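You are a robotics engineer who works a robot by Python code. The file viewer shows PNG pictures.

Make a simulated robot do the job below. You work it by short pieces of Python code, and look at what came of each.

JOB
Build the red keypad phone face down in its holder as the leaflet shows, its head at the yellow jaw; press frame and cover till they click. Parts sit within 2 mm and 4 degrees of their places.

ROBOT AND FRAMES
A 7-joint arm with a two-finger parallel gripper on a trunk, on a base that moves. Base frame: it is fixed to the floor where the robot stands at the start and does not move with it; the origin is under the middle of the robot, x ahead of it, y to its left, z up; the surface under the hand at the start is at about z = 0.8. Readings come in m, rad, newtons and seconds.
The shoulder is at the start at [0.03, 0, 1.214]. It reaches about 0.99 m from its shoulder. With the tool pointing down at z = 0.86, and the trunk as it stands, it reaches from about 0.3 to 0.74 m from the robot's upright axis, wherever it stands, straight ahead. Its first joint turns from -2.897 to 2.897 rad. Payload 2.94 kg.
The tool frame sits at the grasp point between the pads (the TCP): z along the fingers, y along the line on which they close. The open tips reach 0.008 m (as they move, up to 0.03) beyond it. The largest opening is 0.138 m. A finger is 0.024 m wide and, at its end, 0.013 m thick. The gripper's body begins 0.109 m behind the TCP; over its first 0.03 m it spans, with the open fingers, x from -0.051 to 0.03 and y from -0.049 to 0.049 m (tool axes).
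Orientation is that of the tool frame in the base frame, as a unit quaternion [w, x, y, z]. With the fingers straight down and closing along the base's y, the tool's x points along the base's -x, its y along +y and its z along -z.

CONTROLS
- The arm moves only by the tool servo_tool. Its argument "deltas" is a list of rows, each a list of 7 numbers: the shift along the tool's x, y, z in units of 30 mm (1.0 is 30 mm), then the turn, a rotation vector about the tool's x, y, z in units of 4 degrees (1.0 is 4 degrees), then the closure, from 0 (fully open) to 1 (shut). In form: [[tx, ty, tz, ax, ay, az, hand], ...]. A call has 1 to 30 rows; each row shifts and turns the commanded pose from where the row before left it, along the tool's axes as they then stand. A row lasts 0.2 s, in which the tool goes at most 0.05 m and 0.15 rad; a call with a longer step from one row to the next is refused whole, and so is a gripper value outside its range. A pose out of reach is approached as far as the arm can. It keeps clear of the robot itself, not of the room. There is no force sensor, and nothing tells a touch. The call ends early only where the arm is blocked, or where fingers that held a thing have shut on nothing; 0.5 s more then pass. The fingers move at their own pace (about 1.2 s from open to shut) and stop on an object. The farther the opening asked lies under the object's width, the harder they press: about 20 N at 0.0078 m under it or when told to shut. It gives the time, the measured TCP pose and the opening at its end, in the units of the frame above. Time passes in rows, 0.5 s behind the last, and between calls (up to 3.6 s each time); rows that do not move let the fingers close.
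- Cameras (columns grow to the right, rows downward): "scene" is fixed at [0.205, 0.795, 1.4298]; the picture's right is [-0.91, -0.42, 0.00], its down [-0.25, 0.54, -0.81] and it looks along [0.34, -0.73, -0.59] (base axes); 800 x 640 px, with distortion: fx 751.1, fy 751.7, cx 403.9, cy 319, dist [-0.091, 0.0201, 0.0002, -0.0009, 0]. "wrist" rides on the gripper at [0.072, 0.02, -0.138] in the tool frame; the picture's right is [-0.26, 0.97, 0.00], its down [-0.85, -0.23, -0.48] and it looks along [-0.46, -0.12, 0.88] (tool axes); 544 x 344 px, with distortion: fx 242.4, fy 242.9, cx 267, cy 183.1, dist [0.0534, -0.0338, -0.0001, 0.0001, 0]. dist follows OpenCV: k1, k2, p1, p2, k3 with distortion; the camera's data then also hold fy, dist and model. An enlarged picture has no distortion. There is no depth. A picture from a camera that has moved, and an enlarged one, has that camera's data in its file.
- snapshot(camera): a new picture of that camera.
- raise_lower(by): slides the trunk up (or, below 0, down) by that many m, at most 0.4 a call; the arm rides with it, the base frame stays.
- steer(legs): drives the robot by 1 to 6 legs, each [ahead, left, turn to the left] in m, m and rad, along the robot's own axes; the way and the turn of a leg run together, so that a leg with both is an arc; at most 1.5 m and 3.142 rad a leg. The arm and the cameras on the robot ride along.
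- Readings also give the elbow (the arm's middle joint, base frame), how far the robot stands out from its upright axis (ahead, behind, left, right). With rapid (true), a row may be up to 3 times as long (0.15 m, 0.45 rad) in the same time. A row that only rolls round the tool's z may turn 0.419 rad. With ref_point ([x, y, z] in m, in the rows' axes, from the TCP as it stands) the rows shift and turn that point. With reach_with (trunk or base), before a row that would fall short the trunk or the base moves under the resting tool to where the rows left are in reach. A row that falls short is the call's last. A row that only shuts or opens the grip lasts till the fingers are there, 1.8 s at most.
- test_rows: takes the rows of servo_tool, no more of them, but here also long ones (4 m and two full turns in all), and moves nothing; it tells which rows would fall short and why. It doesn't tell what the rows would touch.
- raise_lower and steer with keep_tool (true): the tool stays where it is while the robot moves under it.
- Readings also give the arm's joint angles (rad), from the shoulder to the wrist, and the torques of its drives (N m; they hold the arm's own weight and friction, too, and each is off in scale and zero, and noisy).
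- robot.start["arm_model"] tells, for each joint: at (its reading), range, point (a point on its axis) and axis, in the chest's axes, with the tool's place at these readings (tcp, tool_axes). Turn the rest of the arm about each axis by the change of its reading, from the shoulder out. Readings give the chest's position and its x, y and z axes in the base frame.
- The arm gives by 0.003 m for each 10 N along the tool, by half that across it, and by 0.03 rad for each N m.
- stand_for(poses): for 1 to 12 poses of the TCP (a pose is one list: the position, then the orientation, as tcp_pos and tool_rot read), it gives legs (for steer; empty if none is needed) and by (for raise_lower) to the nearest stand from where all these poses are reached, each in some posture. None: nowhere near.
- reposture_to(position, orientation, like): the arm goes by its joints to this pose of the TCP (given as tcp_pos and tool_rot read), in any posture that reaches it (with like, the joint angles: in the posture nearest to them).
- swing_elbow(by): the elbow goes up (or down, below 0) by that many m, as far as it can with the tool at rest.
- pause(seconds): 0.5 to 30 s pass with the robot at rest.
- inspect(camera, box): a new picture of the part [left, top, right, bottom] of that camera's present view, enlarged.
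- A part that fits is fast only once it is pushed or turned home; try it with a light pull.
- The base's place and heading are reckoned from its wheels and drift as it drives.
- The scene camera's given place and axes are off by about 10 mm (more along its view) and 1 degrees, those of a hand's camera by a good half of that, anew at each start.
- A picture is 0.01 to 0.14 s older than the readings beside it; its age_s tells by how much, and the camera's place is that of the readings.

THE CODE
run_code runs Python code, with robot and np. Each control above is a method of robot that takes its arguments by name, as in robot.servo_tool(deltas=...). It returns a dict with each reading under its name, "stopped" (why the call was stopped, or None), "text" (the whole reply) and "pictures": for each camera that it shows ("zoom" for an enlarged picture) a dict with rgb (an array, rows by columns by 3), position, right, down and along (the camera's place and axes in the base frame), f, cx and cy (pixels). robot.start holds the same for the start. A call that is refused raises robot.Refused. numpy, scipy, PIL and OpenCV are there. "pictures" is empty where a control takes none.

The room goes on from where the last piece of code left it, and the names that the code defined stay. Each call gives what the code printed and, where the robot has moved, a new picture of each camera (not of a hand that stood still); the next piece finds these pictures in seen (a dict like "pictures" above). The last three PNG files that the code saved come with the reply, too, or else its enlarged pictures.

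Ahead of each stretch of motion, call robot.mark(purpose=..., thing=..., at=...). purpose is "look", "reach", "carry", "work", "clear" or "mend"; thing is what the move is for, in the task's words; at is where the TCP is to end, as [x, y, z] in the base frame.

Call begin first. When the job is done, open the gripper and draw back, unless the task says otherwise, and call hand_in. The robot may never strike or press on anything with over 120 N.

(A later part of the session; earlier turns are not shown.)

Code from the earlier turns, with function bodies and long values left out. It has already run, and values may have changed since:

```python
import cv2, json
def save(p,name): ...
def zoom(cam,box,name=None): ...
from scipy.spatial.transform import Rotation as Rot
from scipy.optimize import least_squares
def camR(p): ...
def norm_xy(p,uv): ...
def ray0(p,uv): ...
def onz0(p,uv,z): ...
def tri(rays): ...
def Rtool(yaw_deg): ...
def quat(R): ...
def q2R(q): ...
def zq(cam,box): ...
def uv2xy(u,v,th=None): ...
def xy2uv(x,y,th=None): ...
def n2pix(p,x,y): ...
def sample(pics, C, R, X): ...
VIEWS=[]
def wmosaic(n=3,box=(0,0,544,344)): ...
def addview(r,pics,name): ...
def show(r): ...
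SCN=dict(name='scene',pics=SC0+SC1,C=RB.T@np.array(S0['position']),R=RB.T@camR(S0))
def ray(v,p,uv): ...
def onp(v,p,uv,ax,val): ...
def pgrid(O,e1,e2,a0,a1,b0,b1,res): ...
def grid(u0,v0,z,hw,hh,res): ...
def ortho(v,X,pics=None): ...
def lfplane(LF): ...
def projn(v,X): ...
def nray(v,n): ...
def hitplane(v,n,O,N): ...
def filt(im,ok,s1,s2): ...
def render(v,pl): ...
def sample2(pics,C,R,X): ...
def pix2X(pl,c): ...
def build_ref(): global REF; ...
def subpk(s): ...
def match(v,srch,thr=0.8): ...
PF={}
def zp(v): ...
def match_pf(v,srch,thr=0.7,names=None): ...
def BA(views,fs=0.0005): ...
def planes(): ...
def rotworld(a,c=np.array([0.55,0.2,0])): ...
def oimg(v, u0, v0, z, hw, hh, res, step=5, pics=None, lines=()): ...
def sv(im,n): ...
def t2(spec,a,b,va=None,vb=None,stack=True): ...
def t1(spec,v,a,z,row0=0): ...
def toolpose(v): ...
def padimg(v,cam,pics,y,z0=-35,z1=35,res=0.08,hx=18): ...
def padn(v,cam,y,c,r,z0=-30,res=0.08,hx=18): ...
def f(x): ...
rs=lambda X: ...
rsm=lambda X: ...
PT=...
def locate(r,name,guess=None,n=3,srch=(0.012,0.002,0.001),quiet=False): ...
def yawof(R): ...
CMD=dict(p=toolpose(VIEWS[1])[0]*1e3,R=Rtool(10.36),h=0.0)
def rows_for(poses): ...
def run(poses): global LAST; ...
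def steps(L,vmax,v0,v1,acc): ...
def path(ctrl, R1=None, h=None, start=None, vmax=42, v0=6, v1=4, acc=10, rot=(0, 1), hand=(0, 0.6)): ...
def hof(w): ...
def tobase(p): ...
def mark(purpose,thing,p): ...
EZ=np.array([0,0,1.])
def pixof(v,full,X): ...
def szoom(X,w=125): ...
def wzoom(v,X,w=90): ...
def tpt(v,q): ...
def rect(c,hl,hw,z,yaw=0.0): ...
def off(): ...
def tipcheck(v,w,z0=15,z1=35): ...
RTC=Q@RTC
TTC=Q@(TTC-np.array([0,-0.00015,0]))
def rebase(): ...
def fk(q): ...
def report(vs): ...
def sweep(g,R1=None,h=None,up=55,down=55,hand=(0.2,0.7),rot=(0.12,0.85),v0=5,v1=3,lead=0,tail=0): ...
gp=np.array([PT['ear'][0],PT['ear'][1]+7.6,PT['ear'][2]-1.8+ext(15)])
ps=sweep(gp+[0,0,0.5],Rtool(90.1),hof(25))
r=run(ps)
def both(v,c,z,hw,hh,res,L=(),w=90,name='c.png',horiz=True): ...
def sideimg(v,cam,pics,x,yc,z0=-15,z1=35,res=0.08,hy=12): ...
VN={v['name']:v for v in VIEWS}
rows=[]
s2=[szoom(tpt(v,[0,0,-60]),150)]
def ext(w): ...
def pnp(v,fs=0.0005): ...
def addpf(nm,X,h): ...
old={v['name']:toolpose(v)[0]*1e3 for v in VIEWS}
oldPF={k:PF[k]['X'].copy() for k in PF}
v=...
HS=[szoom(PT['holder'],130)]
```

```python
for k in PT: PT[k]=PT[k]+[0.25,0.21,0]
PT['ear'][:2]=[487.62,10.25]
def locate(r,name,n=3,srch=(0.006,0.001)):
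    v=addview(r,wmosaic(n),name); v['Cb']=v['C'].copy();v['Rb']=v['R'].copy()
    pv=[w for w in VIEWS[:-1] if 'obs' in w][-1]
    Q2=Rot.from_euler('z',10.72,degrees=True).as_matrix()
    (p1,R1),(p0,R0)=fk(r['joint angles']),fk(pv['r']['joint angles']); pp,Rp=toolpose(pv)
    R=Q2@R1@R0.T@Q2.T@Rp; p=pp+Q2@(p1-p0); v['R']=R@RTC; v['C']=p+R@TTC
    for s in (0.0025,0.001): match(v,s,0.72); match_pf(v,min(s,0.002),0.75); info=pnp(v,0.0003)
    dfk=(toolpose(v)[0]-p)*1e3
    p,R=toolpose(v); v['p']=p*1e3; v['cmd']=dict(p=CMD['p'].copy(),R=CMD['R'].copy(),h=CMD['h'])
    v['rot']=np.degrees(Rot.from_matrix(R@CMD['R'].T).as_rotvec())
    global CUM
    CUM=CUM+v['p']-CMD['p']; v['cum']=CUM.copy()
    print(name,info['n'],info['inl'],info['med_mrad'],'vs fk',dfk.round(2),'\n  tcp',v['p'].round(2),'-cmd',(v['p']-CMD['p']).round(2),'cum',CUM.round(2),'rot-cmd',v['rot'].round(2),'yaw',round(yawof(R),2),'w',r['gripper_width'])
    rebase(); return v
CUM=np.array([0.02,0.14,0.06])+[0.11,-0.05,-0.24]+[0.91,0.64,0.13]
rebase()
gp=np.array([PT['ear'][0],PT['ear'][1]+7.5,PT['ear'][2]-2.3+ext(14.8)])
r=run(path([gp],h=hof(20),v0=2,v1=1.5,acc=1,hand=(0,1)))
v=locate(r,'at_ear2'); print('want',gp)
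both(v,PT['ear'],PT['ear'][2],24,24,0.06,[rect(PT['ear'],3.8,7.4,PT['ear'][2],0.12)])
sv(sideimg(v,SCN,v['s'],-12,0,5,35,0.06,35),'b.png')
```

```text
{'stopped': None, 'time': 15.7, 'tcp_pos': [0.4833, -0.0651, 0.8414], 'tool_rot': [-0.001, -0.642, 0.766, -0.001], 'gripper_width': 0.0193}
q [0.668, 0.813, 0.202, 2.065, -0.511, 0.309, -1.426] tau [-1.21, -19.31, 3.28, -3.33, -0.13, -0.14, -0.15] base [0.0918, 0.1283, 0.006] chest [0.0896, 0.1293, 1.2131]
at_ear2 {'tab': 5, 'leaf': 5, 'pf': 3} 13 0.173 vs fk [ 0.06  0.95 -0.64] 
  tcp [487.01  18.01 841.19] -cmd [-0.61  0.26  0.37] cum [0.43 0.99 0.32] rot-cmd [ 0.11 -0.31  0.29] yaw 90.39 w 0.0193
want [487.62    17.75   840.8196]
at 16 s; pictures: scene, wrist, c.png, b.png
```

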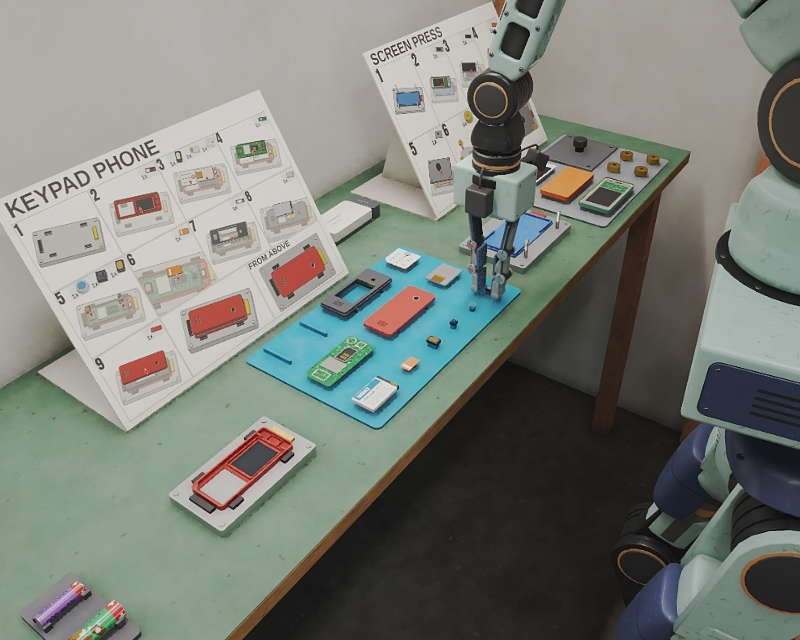

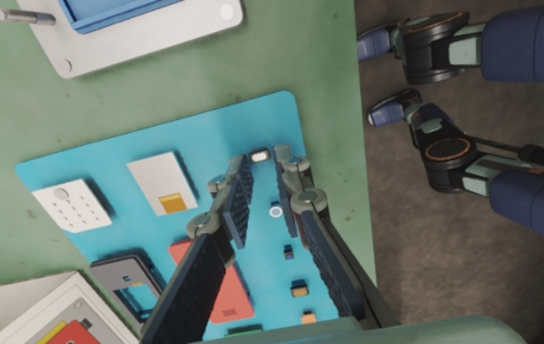

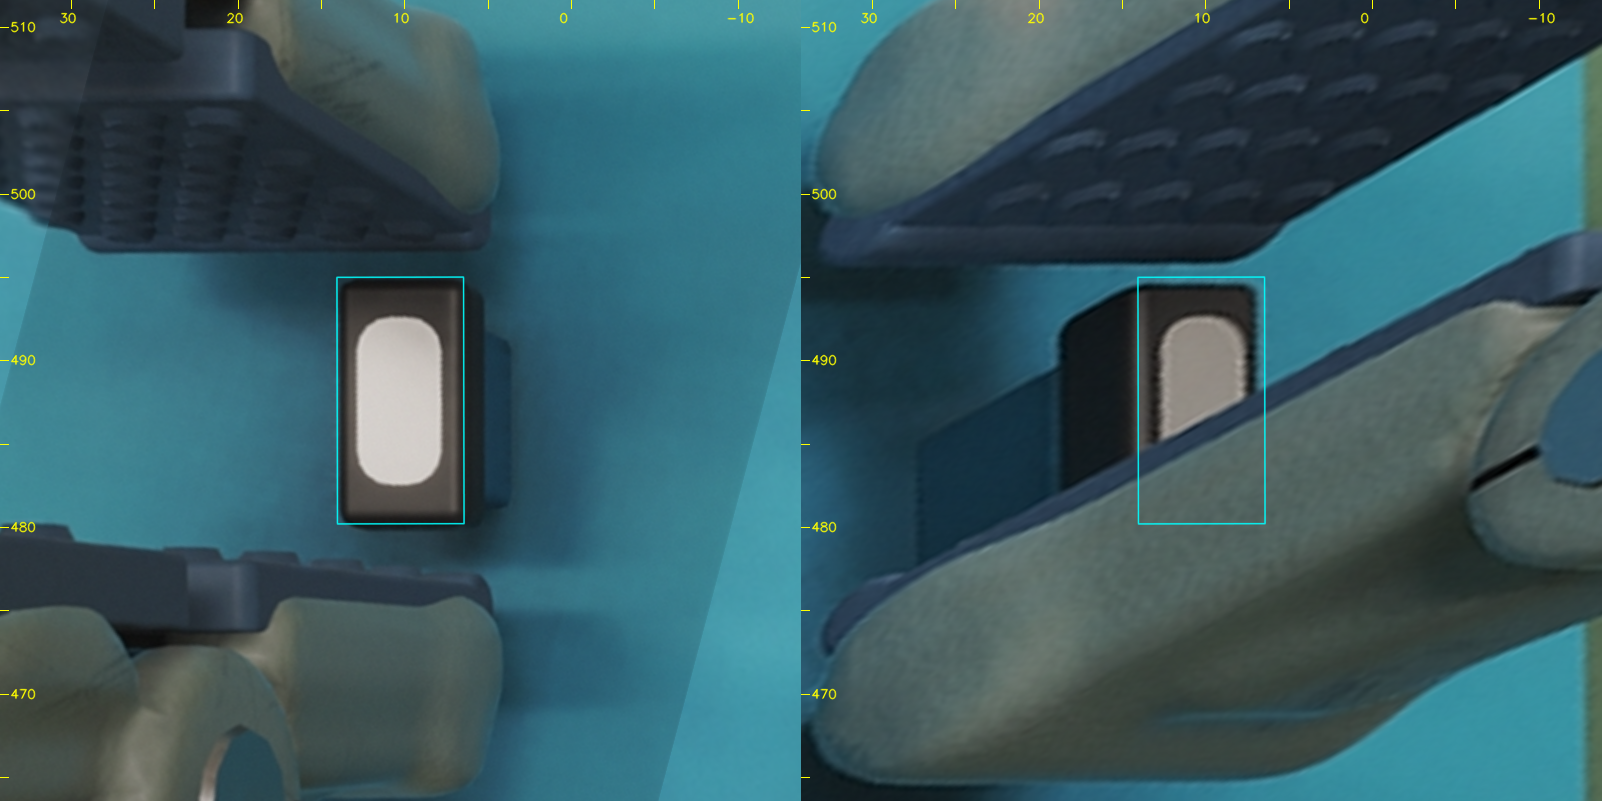

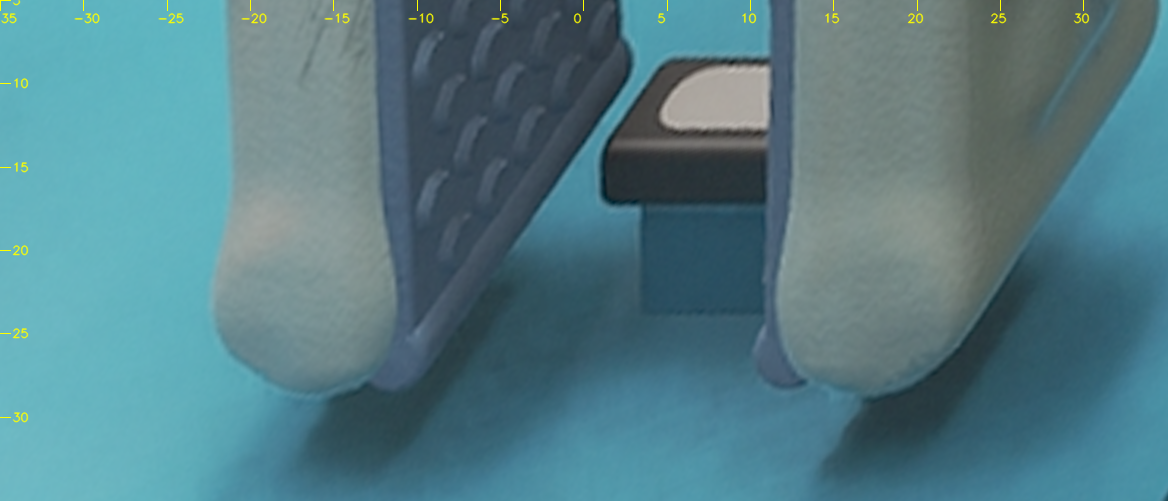

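```python
g=np.array([487.55,17.8,840.7])
r=run([(g,CMD['R'],CMD['h']),(g,CMD['R'],hof(17)),(g,CMD['R'],hof(10.5))])
v=locate(r,'grip_ear')
both(v,PT['ear'],PT['ear'][2],24,24,0.06,[rect(PT['ear'],3.8,7.4,PT['ear'][2],0.12)])
sv(sideimg(v,SCN,v['s'],-12,0,5,35,0.06,35),'b.png')
```

```text
{'stopped': None, 'time': 16.9, 'tcp_pos': [0.484, -0.0649, 0.8384], 'tool_rot': [-0.001, -0.642, 0.766, -0.001], 'gripper_width': 0.0154}
q [0.668, 0.817, 0.202, 2.061, -0.513, 0.311, -1.428] tau [-0.73, -19.51, 3.53, -3.2, -0.02, -0.04, -0.2] base [0.0918, 0.1283, 0.006] chest [0.0896, 0.1293, 1.2131]
grip_ear {'tab': 5, 'leaf': 5, 'pf': 3} 13 0.211 vs fk [-0.09 -0.27  0.01] 
  tcp [487.31  17.32 840.09] -cmd [-0.24 -0.48 -0.61] cum [ 0.2  0.5 -0.3] rot-cmd [ 0.09 -0.3   0.29] yaw 90.39 w 0.0154
at 17 s; pictures: scene, wrist, c.png, b.png
```

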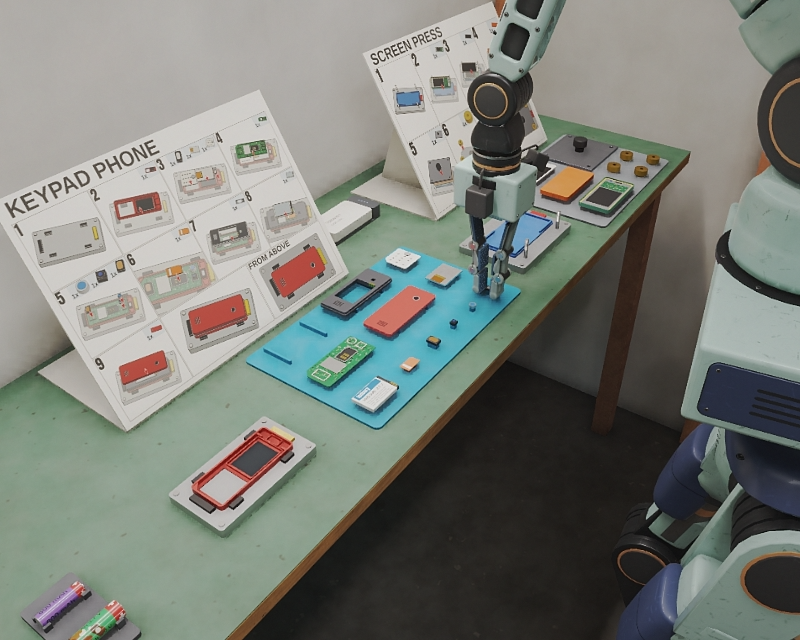

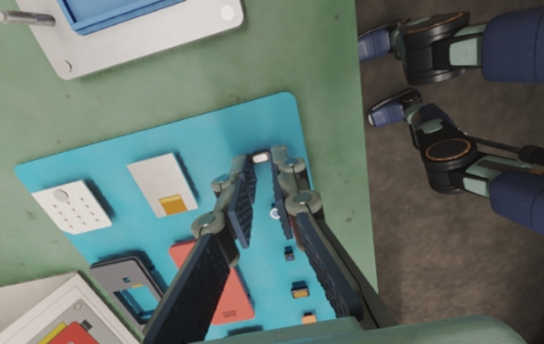

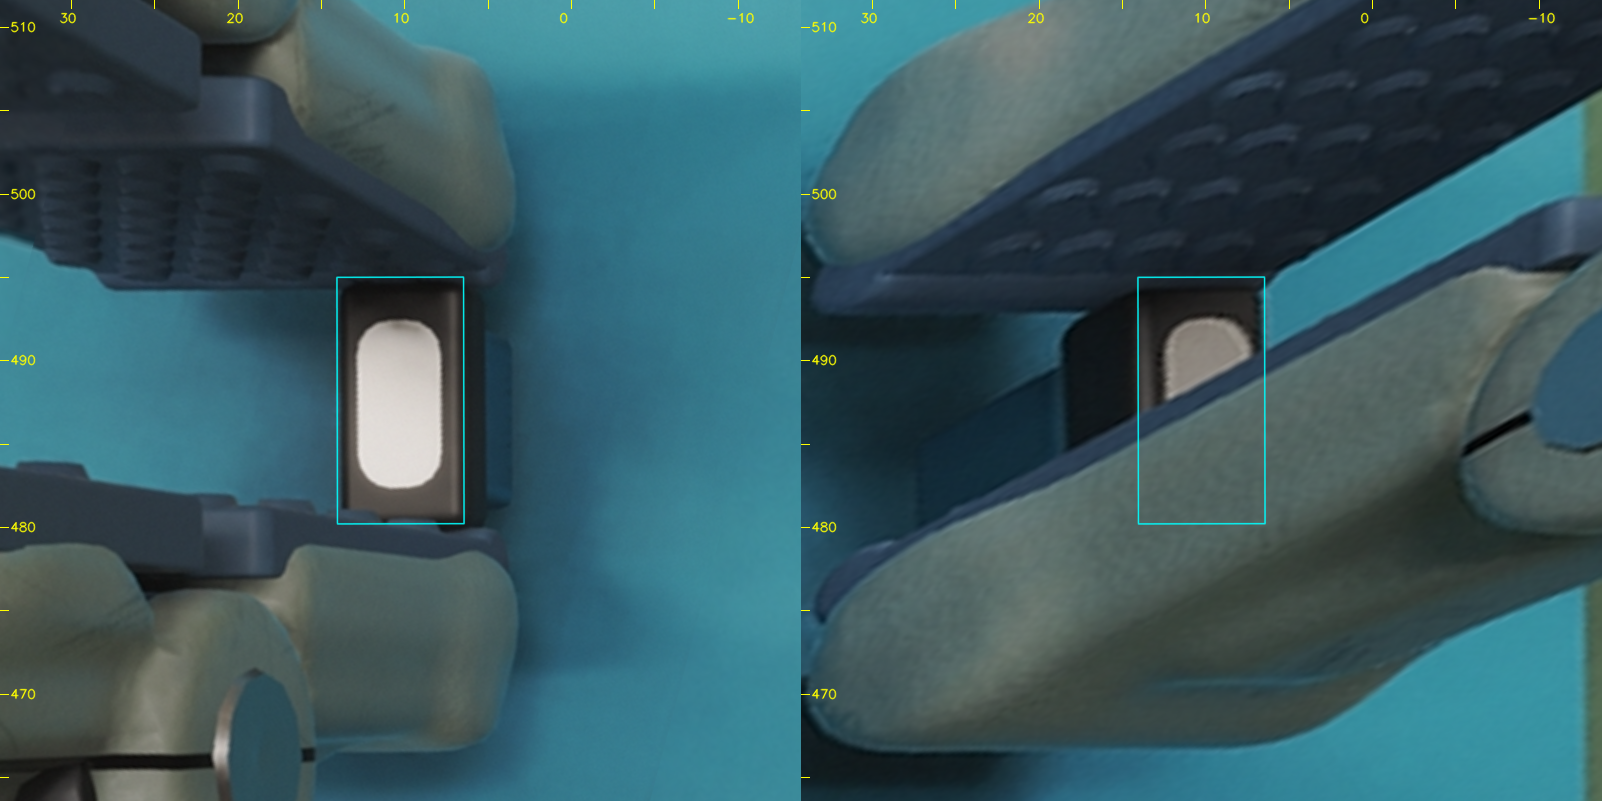

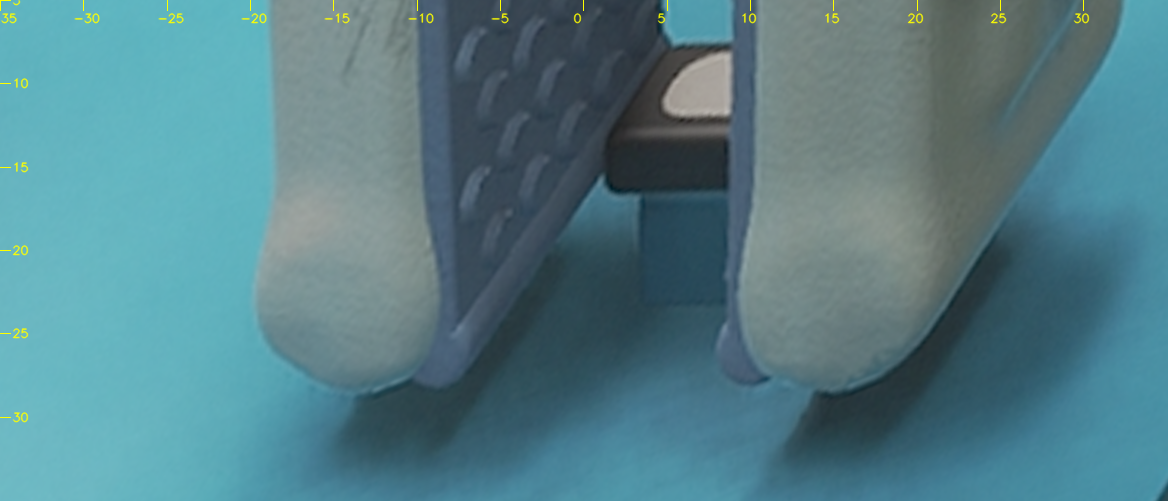

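```python
def ph(pose,a,b,z):
    t=np.radians(pose[2]); return np.array([pose[0]+b*np.cos(t)+a*np.sin(t),pose[1]+b*np.sin(t)-a*np.cos(t),z])
def rsegs(a0,a1,b0,b1,z,sides='FNHT',m=1.5):
    S=dict(F=((a0+m,b1),(a1-m,b1)),N=((a0+m,b0),(a1-m,b0)),H=((a1,b0+m),(a1,b1-m)),T=((a0,b0+m),(a0,b1-m)))
    return [(S[k][0],S[k][1],z,k) for k in sides]
def prect(pose,a0,a1,b0,b1,z): return [ph(pose,a,b,z) for a,b in((a0,b0),(a1,b0),(a1,b1),(a0,b1),(a0,b0))]
def edgepts(v,pics,pose,seg,srch=0.7,dz=0,L=2.0,thr=4):
    (a0,b0),(a1,b1),z,_=seg; P0=ph(pose,a0,b0,z+dz);P1=ph(pose,a1,b1,z+dz); ln=np.linalg.norm(P1-P0); e1=(P1-P0)/ln; e2=np.cross(EZ,e1); res=0.04
    X=pgrid(P0*1e-3,e1,e2,0,ln*1e-3,-(srch+0.4)*1e-3,(srch+0.4)*1e-3,res*1e-3)
    im,ok=sample2(pics,v['C'],v['R'],X); n=max(1,int(ln/L)); out=[]
    for c in np.array_split(np.arange(im.shape[1]),n):
        if not ok[:,c].all(): continue
        pr=cv2.GaussianBlur(im[:,c].mean(1).astype(np.float32),(1,0),sigmaX=0.01,sigmaY=2); g=np.linalg.norm(np.gradient(pr,axis=0),axis=1)
        t=np.arange(len(g))*res-(srch+0.4); pk=[i for i in range(1,len(g)-1) if g[i]>=g[i-1] and g[i]>g[i+1] and abs(t[i])<=srch and g[i]>thr*0.4]
        if not pk: continue
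        i=max(pk,key=lambda i:g[i]*np.exp(-0.5*(t[i]/srch)**2)); d=t[i]+res*0.5*(g[i-1]-g[i+1])/(g[i-1]-2*g[i]+g[i+1])
        out.append(P0+e1*c.mean()*res+e2*d)
    return np.array(out).reshape(-1,3)
def fitpose(obs,pose,srch=(0.9,0.4),freez=False,verbose=True,dz=0.0):
    # obs: list of (view,pics,segs); returns (u,v,yaw), (dz, dz/da, dz/db)
    x=np.r_[pose,dz,0,0].astype(float)
    for s in srch:
        D=[(v,sg,edgepts(v,pics,x,sg,s,x[3])) for v,pics,segs in obs for sg in segs]; D=[d for d in D if len(d[2])]
        def f(x,sp=False):
            out=[]; t=np.radians(x[2]); ea=np.array([np.sin(t),-np.cos(t),0]); eb=np.array([np.cos(t),np.sin(t),0]); N=EZ-x[4]*1e-2*ea-x[5]*1e-2*eb
            for v,sg,P in D:
                O=np.r_[x[:2],sg[2]+x[3]]; C=v['C']*1e3; d=P-C; Qp=C+d*(((O-C)@N)/(d@N))[:,None]-O
                ab=np.c_[Qp@ea,Qp@eb]-sg[0]; e=np.subtract(sg[1],sg[0]); nn=np.abs([e[1],e[0]])/np.linalg.norm(e) if min(np.abs(e))<1e-9 else np.array([e[1],-e[0]])/np.linalg.norm(e)
                out.append(ab@nn)
            if sp: return out
            w=[100,100,100] if not freez else ([0.01,100,100] if freez==1 else [0.01,0.01,0.01])
            return np.concatenate(out+[(x[3:]-[dz,0,0])*w,(x[:3]-pose)*0.01])
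        if not freez: x[:3]=least_squares(lambda y:f(np.r_[y,dz,0,0]),x[:3],loss='cauchy',f_scale=0.12).x
        elif freez==1: x[:4]=least_squares(lambda y:f(np.r_[y,0,0]),x[:4],loss='cauchy',f_scale=0.12).x
        else: x=least_squares(f,x,loss='cauchy',f_scale=0.12).x
    if verbose: print('fit',x.round(2),' '.join('%s%s:%.2f(%d)'%('s' if d[0] is SCN else 'w',d[1][3],np.median(e),len(e)) for d,e in zip(D,f(x,True))))
    return x
H0=812.05
def shellsegs(z0,cam):
    s=rsegs(-54.98,54.98,-22.35,22.35,z0+7,'FH' if cam=='s' else 'FT',4)+rsegs(16.97-24.9,16.97+24.9,-18.4,18.4,z0+4.65,'FH' if cam=='s' else 'FT')+rsegs(48.95-4.4,48.95+4.4,-8.03,8.03,z0+4.65,'FH' if cam=='s' else 'FT')
    s+=rsegs(-4.9,38.85,-16.4,16.4,z0+1.7,'FHT' if cam=='s' else 'FNHT')+rsegs(-50.2,-12.8,-18.2,18.2,z0+1.65,'T' if cam=='s' else 'NH')
    return s
v=VN['shell_open']
SH=fitpose([(SCN,HS,shellsegs(H0,'s')),(v,zp(v),shellsegs(H0,'w'))],[531.96,468.97,0.4],freez=2)
fitpose([(SCN,HS,shellsegs(H0,'s'))],SH[:3]);fitpose([(v,zp(v),shellsegs(H0,'w'))],SH[:3])
SH=SH[:3]
MEAN=np.array([0.0,0.45,0.0])
def unbias():
    global CUM
    CMD['p']=CMD['p']-(CUM-MEAN); CUM=MEAN.copy()
unbias()
EAROFF=np.array([0.1,-7.1,-24.65])
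g=ph(SH,48.95,0,0)-EAROFF; g[2]=H0+7+28.6+1.5
ps=sweep(g,Rtool(90.35),up=45,down=45,v0=3,v1=2.5); print(len(ps),g)
mark('carry','earpiece',g-[0,0,2])
r=run(ps)
v=locate(r,'ear_over')
c=ph(SH,48.95,0,0)
both(v,c,v['p'][2]+EAROFF[2],20,24,0.05,[prect(SH,48.95-4.4,48.95+4.4,-8.03,8.03,v['p'][2]+EAROFF[2])])
```

```text
fit [531.96 469.14   0.24   0.11   0.1    0.28] sF:0.02(50) sH:-0.03(18) sF:-0.06(23) sH:0.05(16) sF:-0.16(2) sH:0.07(6) sF:-0.04(20) sH:0.08(14) sT:-0.10(14) sT:-0.24(16) wF:0.06(50) wT:-0.07(18) wF:-0.00(23) wT:0.03(16) wF:-0.08(2) wT:0.02(6) wF:0.01(20) wN:-0.06(20) wH:0.14(14) wT:-0.04(14) wN:-0.34(17) wH:0.24(16)
fit [532.08 469.05   0.26   0.     0.     0.  ] sF:0.04(50) sH:-0.01(18) sF:-0.05(23) sH:0.05(16) sF:-0.16(2) sH:0.08(6) sF:-0.03(20) sH:0.08(14) sT:-0.14(14) sT:-0.30(16)
fit [532.02 469.17   0.24   0.     0.     0.  ] wF:0.06(50) wT:-0.09(18) wF:-0.02(23) wT:0.01(16) wF:-0.11(2) wT:0.02(6) wF:-0.00(20) wN:-0.11(20) wH:0.14(14) wT:-0.07(14) wN:-0.38(17) wH:0.22(16)
17 [532.0656 427.2937 849.15  ]
{'stopped': None, 'time': 20.6, 'tcp_pos': [0.6009, 0.3299, 0.8483], 'tool_rot': [0.003, -0.642, 0.767, 0.002], 'gripper_width': 0.0154}
q [-0.213, 0.949, 0.239, 1.662, -0.358, 0.571, -0.731] tau [-0.69, -23.34, 3.85, -4.66, -0.11, 0.05, -0.19] base [0.0918, 0.1283, 0.006] chest [0.0897, 0.1293, 1.2131]
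ear_over {'tab': 19, 'leaf': 7, 'pf': 0} 26 0.262 vs fk [ 0.36 -0.35  0.23] 
  tcp [532.23 426.55 848.77] -cmd [ 0.16 -0.75 -0.38] cum [ 0.16 -0.3  -0.38] rot-cmd [ 0.62 -0.31  0.04] yaw 90.39 w 0.0154
at 21 s; pictures: scene, wrist, c.png
```

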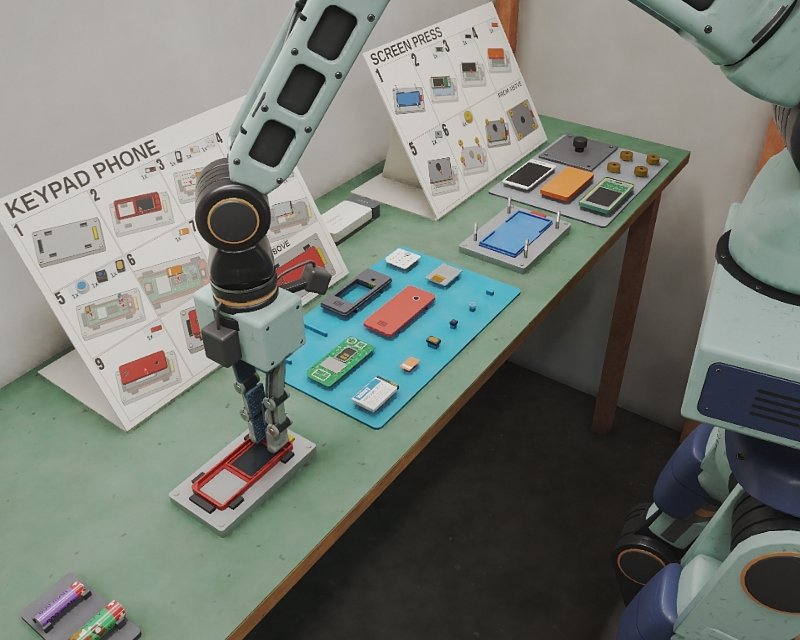

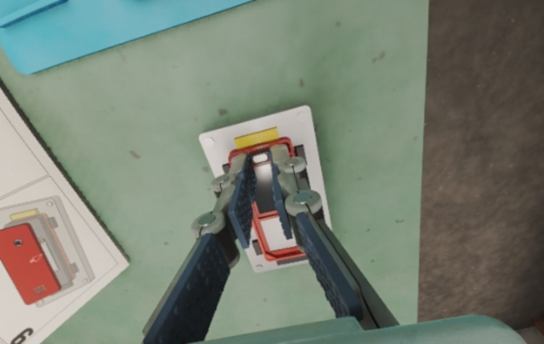

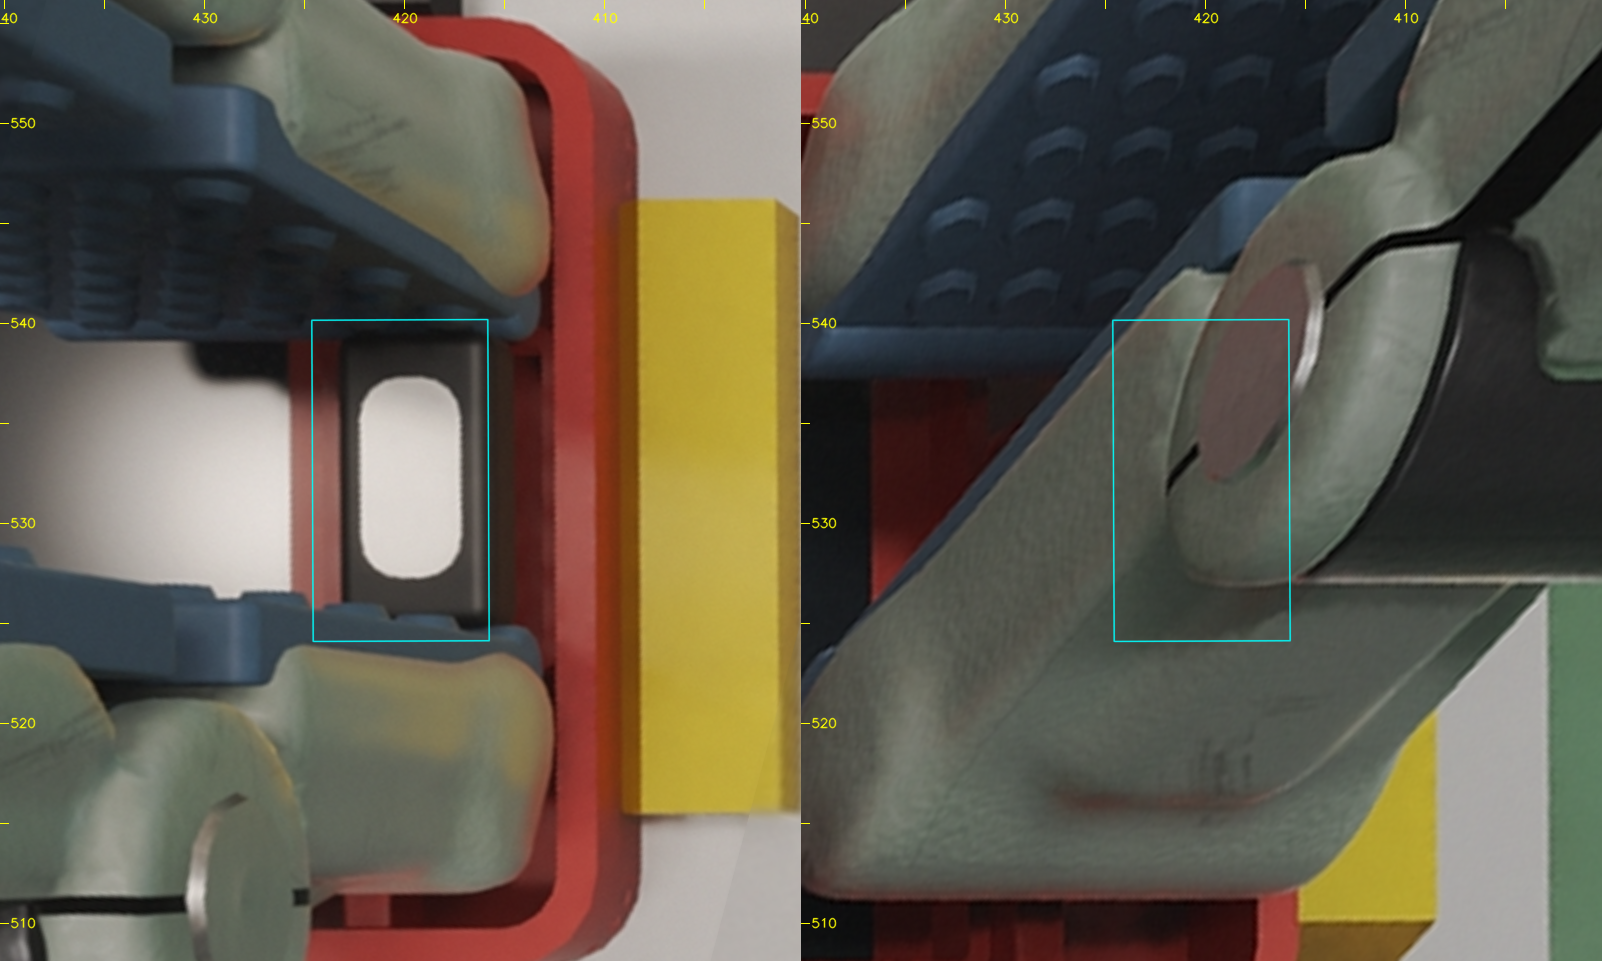

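```python
SH=np.array([532.02,469.13,0.25])
MEAN=np.array([0.0,0.3,-0.05])
g=v['p']+[-0.1,0.55,0]; g[2]=847.45
unbias()
r=run([(g,CMD['R'],CMD['h'])])
v=locate(r,'ear_low')
def blob(v,c,z,hw,hh,test,res=0.04,pics=None):
    im=sample2(pics or zp(v),v['C'],v['R'],grid(c[0]*1e-3,c[1]*1e-3,z*1e-3,hw*1e-3,hh*1e-3,res*1e-3))[0]
    m=test(im).astype(np.uint8); n,lab,st,cen=cv2.connectedComponentsWithStats(m); i=lab[lab.shape[0]//2,lab.shape[1]//2] or 1+np.argmax(st[1:,4])
    return np.array([c[0]+hh-cen[i][1]*res,c[1]+hw-cen[i][0]*res]),(st[i,2:4]*res).round(2)
c=ph(SH,48.95,0,0)
both(v,c,v['p'][2]+EAROFF[2],20,24,0.05,[prect(SH,48.95-4.4,48.95+4.4,-8.03,8.03,v['p'][2]+EAROFF[2])])
b=blob(v,c,v['p'][2]+EAROFF[2],4,7,lambda im:im.min(2)>140); print(b,b[0]-c[:2])
```

```text
{'stopped': None, 'time': 21.3, 'tcp_pos': [0.6027, 0.33, 0.8465], 'tool_rot': [0.003, -0.642, 0.767, 0.001], 'gripper_width': 0.0154}
q [-0.213, 0.953, 0.237, 1.66, -0.358, 0.567, -0.731] tau [-0.9, -22.66, 3.85, -4.46, -0.08, -0.19, -0.13] base [0.0918, 0.1283, 0.006] chest [0.0896, 0.1293, 1.2131]
ear_low {'tab': 20, 'leaf': 7, 'pf': 0} 26 0.247 vs fk [-0.66  0.49  0.51] 
  tcp [532.48 426.72 847.49] -cmd [ 0.36 -0.38  0.04] cum [ 0.36 -0.08 -0.01] rot-cmd [ 0.61 -0.34  0.05] yaw 90.4 w 0.0154
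(array([532.5563, 419.8564]), array([ 5.16, 10.04])) [ 0.3227 -0.3241]
at 21 s; pictures: scene, wrist, c.png
```

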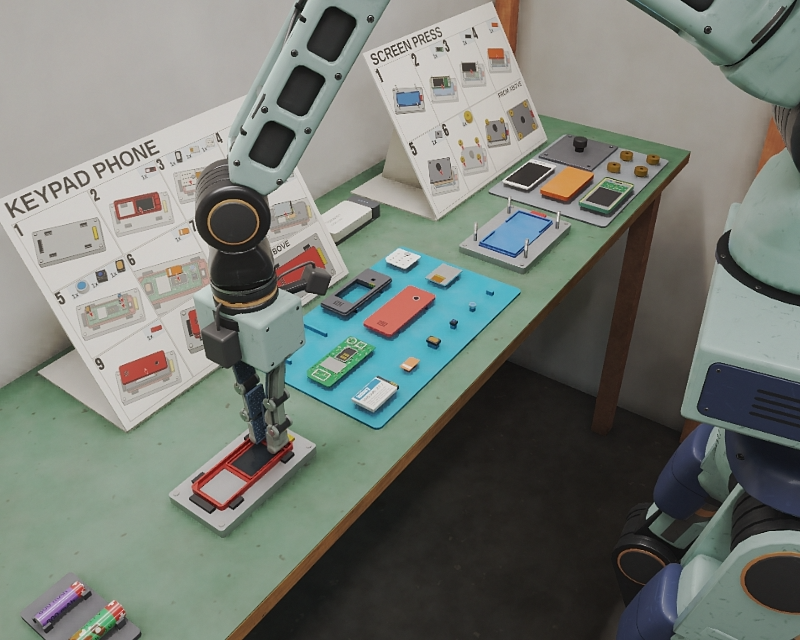

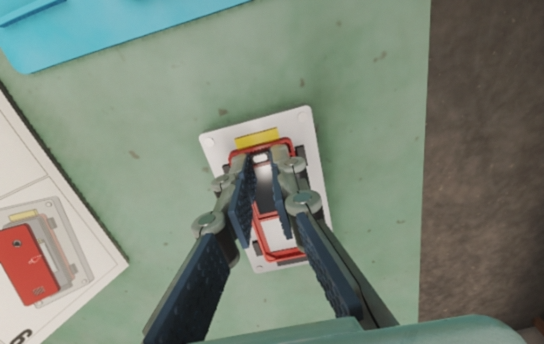

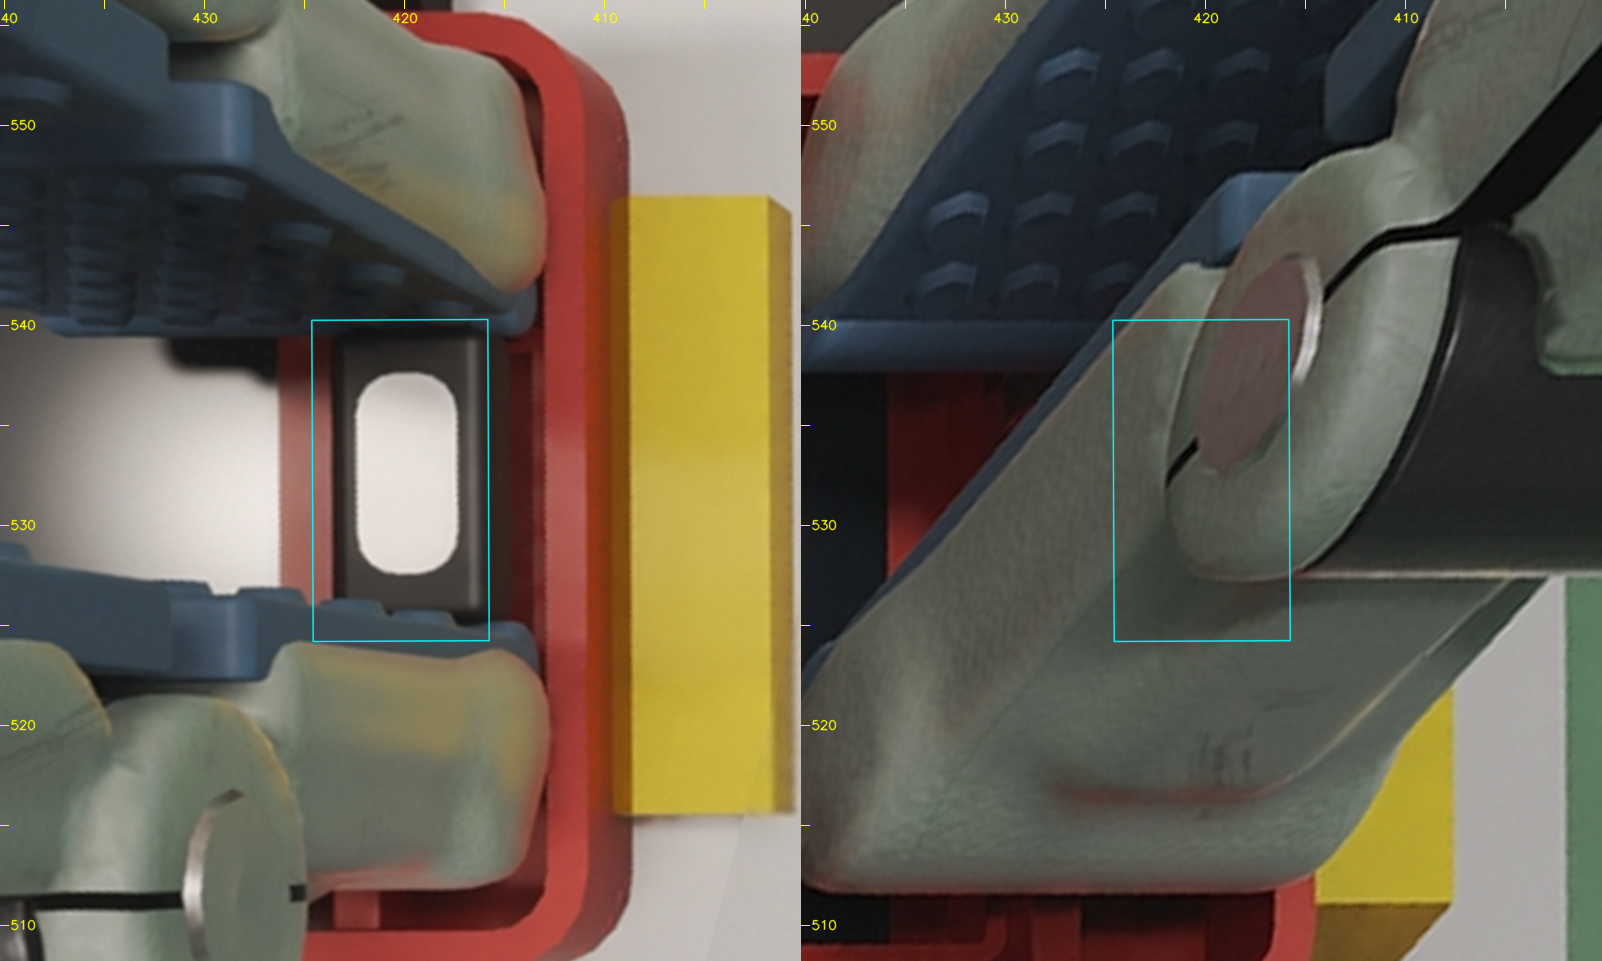

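```python
def creep(d,n):
    p0=CMD['p'].copy(); return [(p0+np.array(d)*(i+1)/n,CMD['R'],CMD['h']) for i in range(n)]
r=run(creep([-0.3,0.35,-0.3],6))
v=locate(r,'ear_low2')
both(v,c,v['p'][2]+EAROFF[2],20,24,0.05,[prect(SH,48.95-4.4,48.95+4.4,-8.03,8.03,v['p'][2]+EAROFF[2])])
b=blob(v,c,v['p'][2]+EAROFF[2],4,7,lambda im:im.min(2)>140); print(b,b[0]-c[:2])
```

```text
{'stopped': None, 'time': 22.5, 'tcp_pos': [0.6013, 0.3303, 0.8478], 'tool_rot': [0.003, -0.642, 0.767, 0.001], 'gripper_width': 0.0154}
q [-0.215, 0.951, 0.237, 1.662, -0.358, 0.569, -0.73] tau [-0.35, -23.43, 4.05, -4.85, -0.02, -0.06, -0.22] base [0.0918, 0.1283, 0.006] chest [0.0896, 0.1292, 1.2131]
ear_low2 {'tab': 20, 'leaf': 7, 'pf': 0} 26 0.197 vs fk [ 0.62  0.54 -0.4 ] 
  tcp [531.87 427.52 847.7 ] -cmd [-0.32  0.45  0.51] cum [0.04 0.37 0.5 ] rot-cmd [ 0.6  -0.34  0.05] yaw 90.4 w 0.0154
(array([531.9084, 420.6317]), array([5.08, 9.96])) [-0.3251  0.4512]
at 23 s; pictures: scene, wrist, c.png
```

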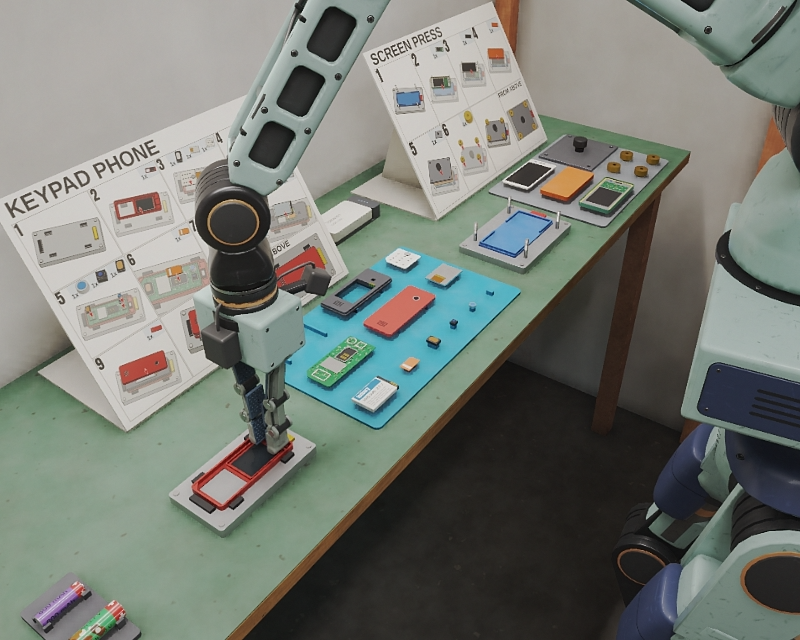

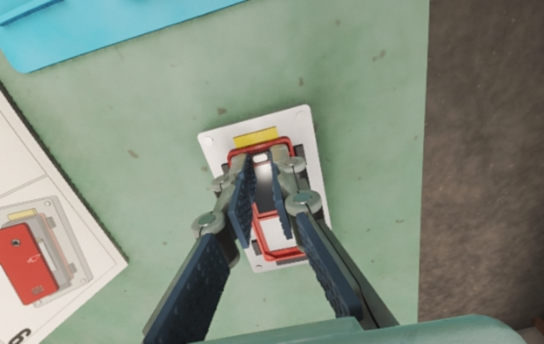

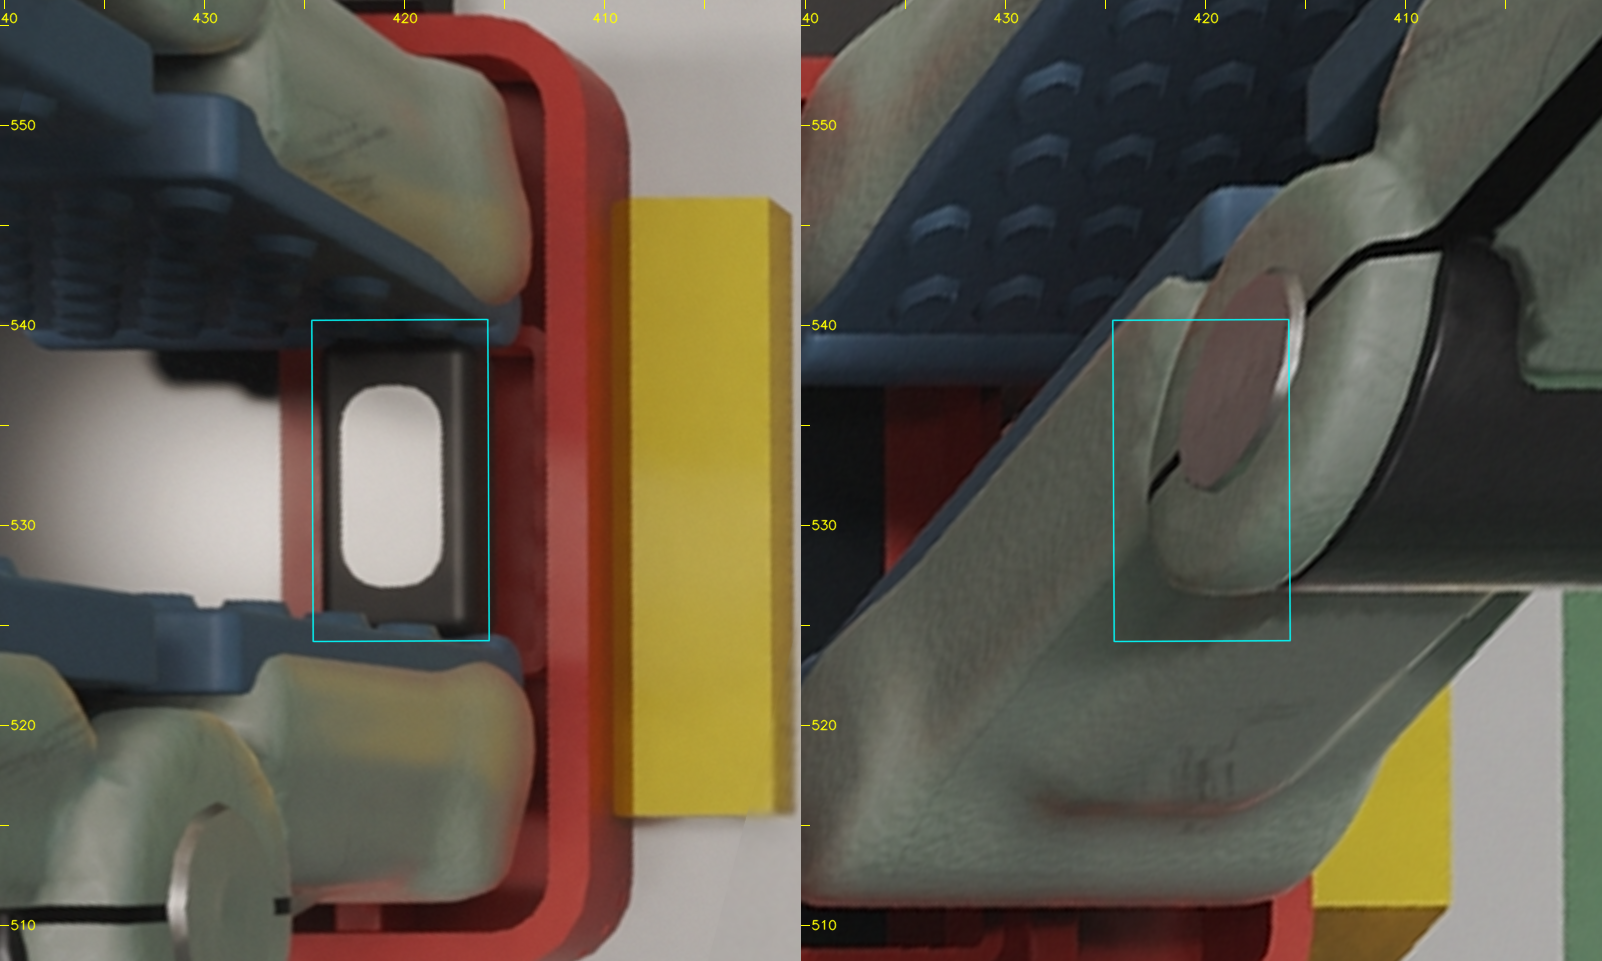

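```python
def lean(wu,wv,wz=0): return [(CMD['p'].copy(),Rot.from_rotvec([wu,wv,wz],degrees=True).as_matrix()@CMD['R'],CMD['h'])]
r=run(lean(-0.7,-0.5))
v=locate(r,'ear_low3')
both(v,c,v['p'][2]+EAROFF[2],20,24,0.05,[prect(SH,48.95-4.4,48.95+4.4,-8.03,8.03,v['p'][2]+EAROFF[2])])
b=blob(v,c,v['p'][2]+EAROFF[2],4,7,lambda im:im.min(2)>140); print(b,b[0]-c[:2])
```

```text
{'stopped': None, 'time': 23.2, 'tcp_pos': [0.6012, 0.3305, 0.8477], 'tool_rot': [0.0, -0.642, 0.766, -0.008], 'gripper_width': 0.0154}
q [-0.237, 0.949, 0.222, 1.662, -0.367, 0.569, -0.71] tau [-0.43, -23.78, 4.27, -4.37, -0.03, 0.02, -0.27] base [0.0918, 0.1283, 0.006] chest [0.0896, 0.1292, 1.2131]
ear_low3 {'tab': 19, 'leaf': 7, 'pf': 0} 26 0.231 vs fk [ 0.09 -0.74 -0.04] 
  tcp [531.63 427.9  847.65] -cmd [-0.24  0.38 -0.06] cum [-0.2   0.75  0.45] rot-cmd [ 0.46 -0.43  0.08] yaw 90.43 w 0.0154
(array([531.8716, 420.6902]), array([ 5.04, 10.  ])) [-0.362   0.5098]
at 23 s; pictures: scene, wrist, c.png
```

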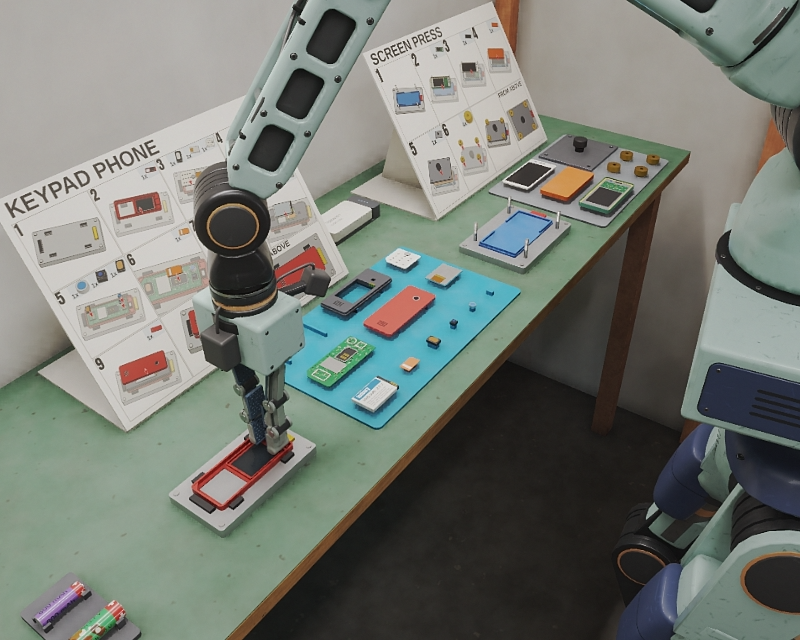

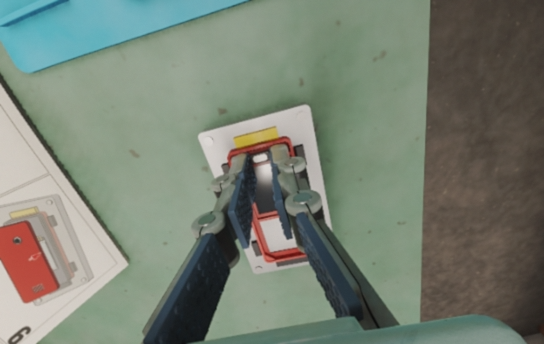

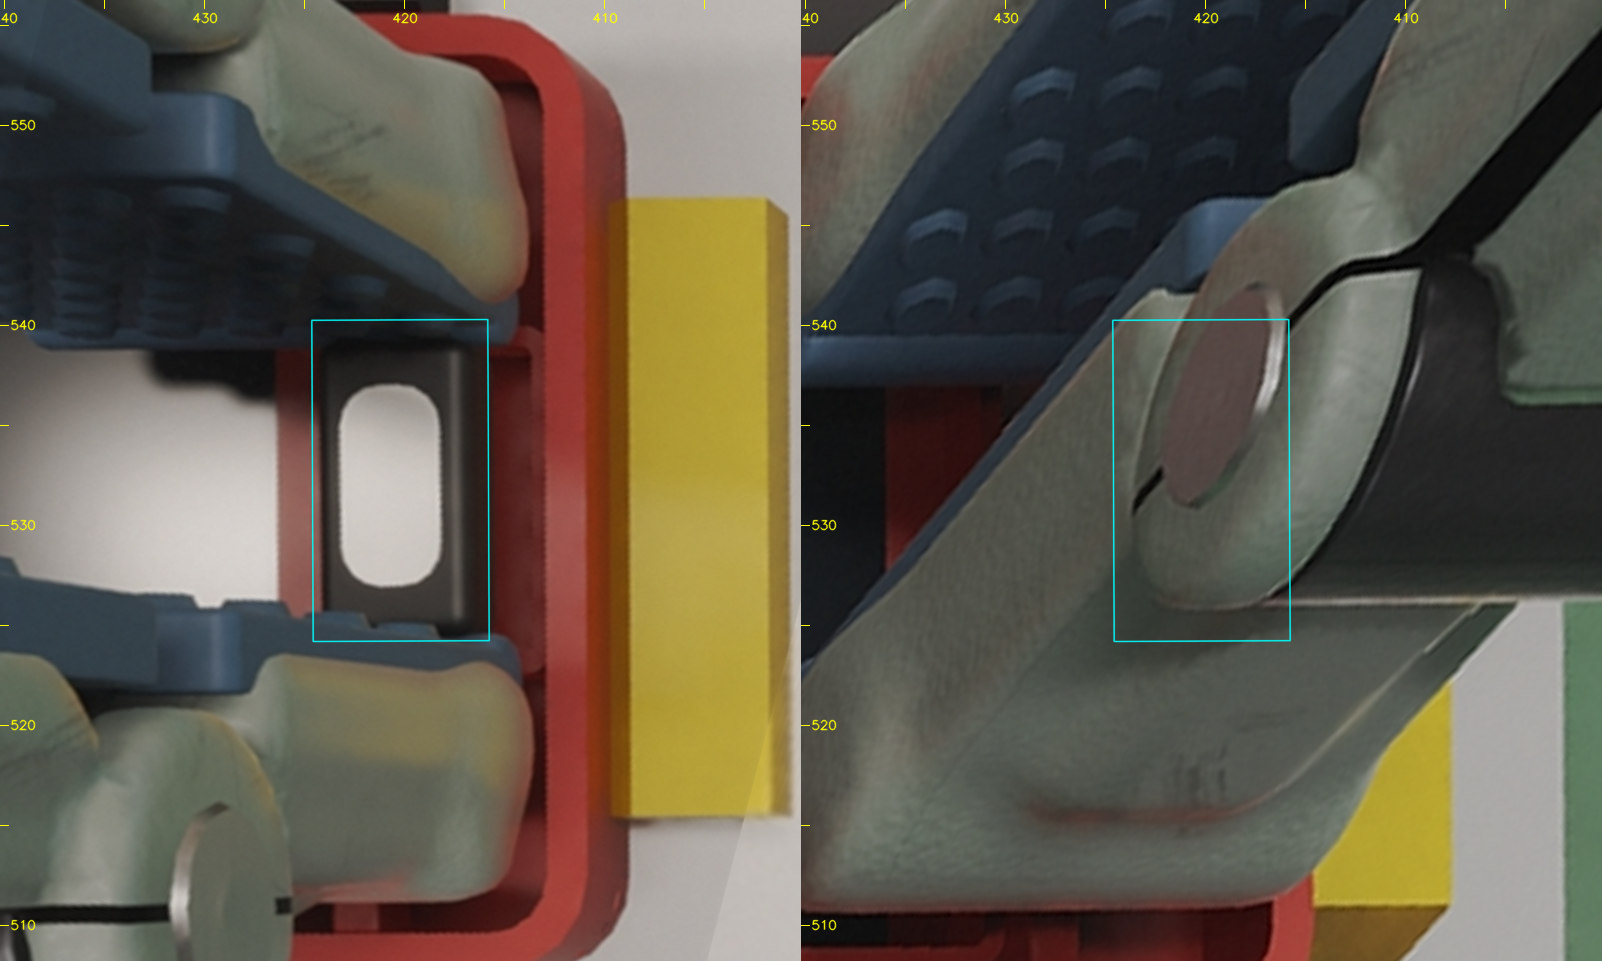

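```python
r=run(creep([0.2,-0.25,-0.35],1))
v=locate(r,'ear_low4')
both(v,c,v['p'][2]+EAROFF[2],20,24,0.05,[prect(SH,48.95-4.4,48.95+4.4,-8.03,8.03,v['p'][2]+EAROFF[2])])
b=blob(v,c,v['p'][2]+EAROFF[2]+0.05,4,7,lambda im:im.min(2)>140); print(b,b[0]-c[:2])
```

```text
{'stopped': None, 'time': 23.4, 'tcp_pos': [0.6013, 0.3305, 0.8478], 'tool_rot': [0.0, -0.642, 0.766, -0.007], 'gripper_width': 0.0154}
q [-0.236, 0.949, 0.222, 1.662, -0.367, 0.569, -0.712] tau [-0.83, -23.45, 4.0, -4.48, -0.06, -0.02, -0.15] base [0.0918, 0.1283, 0.006] chest [0.0896, 0.1293, 1.2131]
ear_low4 {'tab': 19, 'leaf': 7, 'pf': 0} 26 0.215 vs fk [-0.12  0.21  0.12] 
  tcp [531.79 427.67 847.76] -cmd [-0.04  0.02  0.47] cum [-0.24  0.78  0.91] rot-cmd [ 0.48 -0.41  0.08] yaw 90.42 w 0.0154
(array([532.0732, 420.4556]), array([ 5.08, 10.  ])) [-0.1604  0.2752]
at 23 s; pictures: scene, wrist, c.png
```

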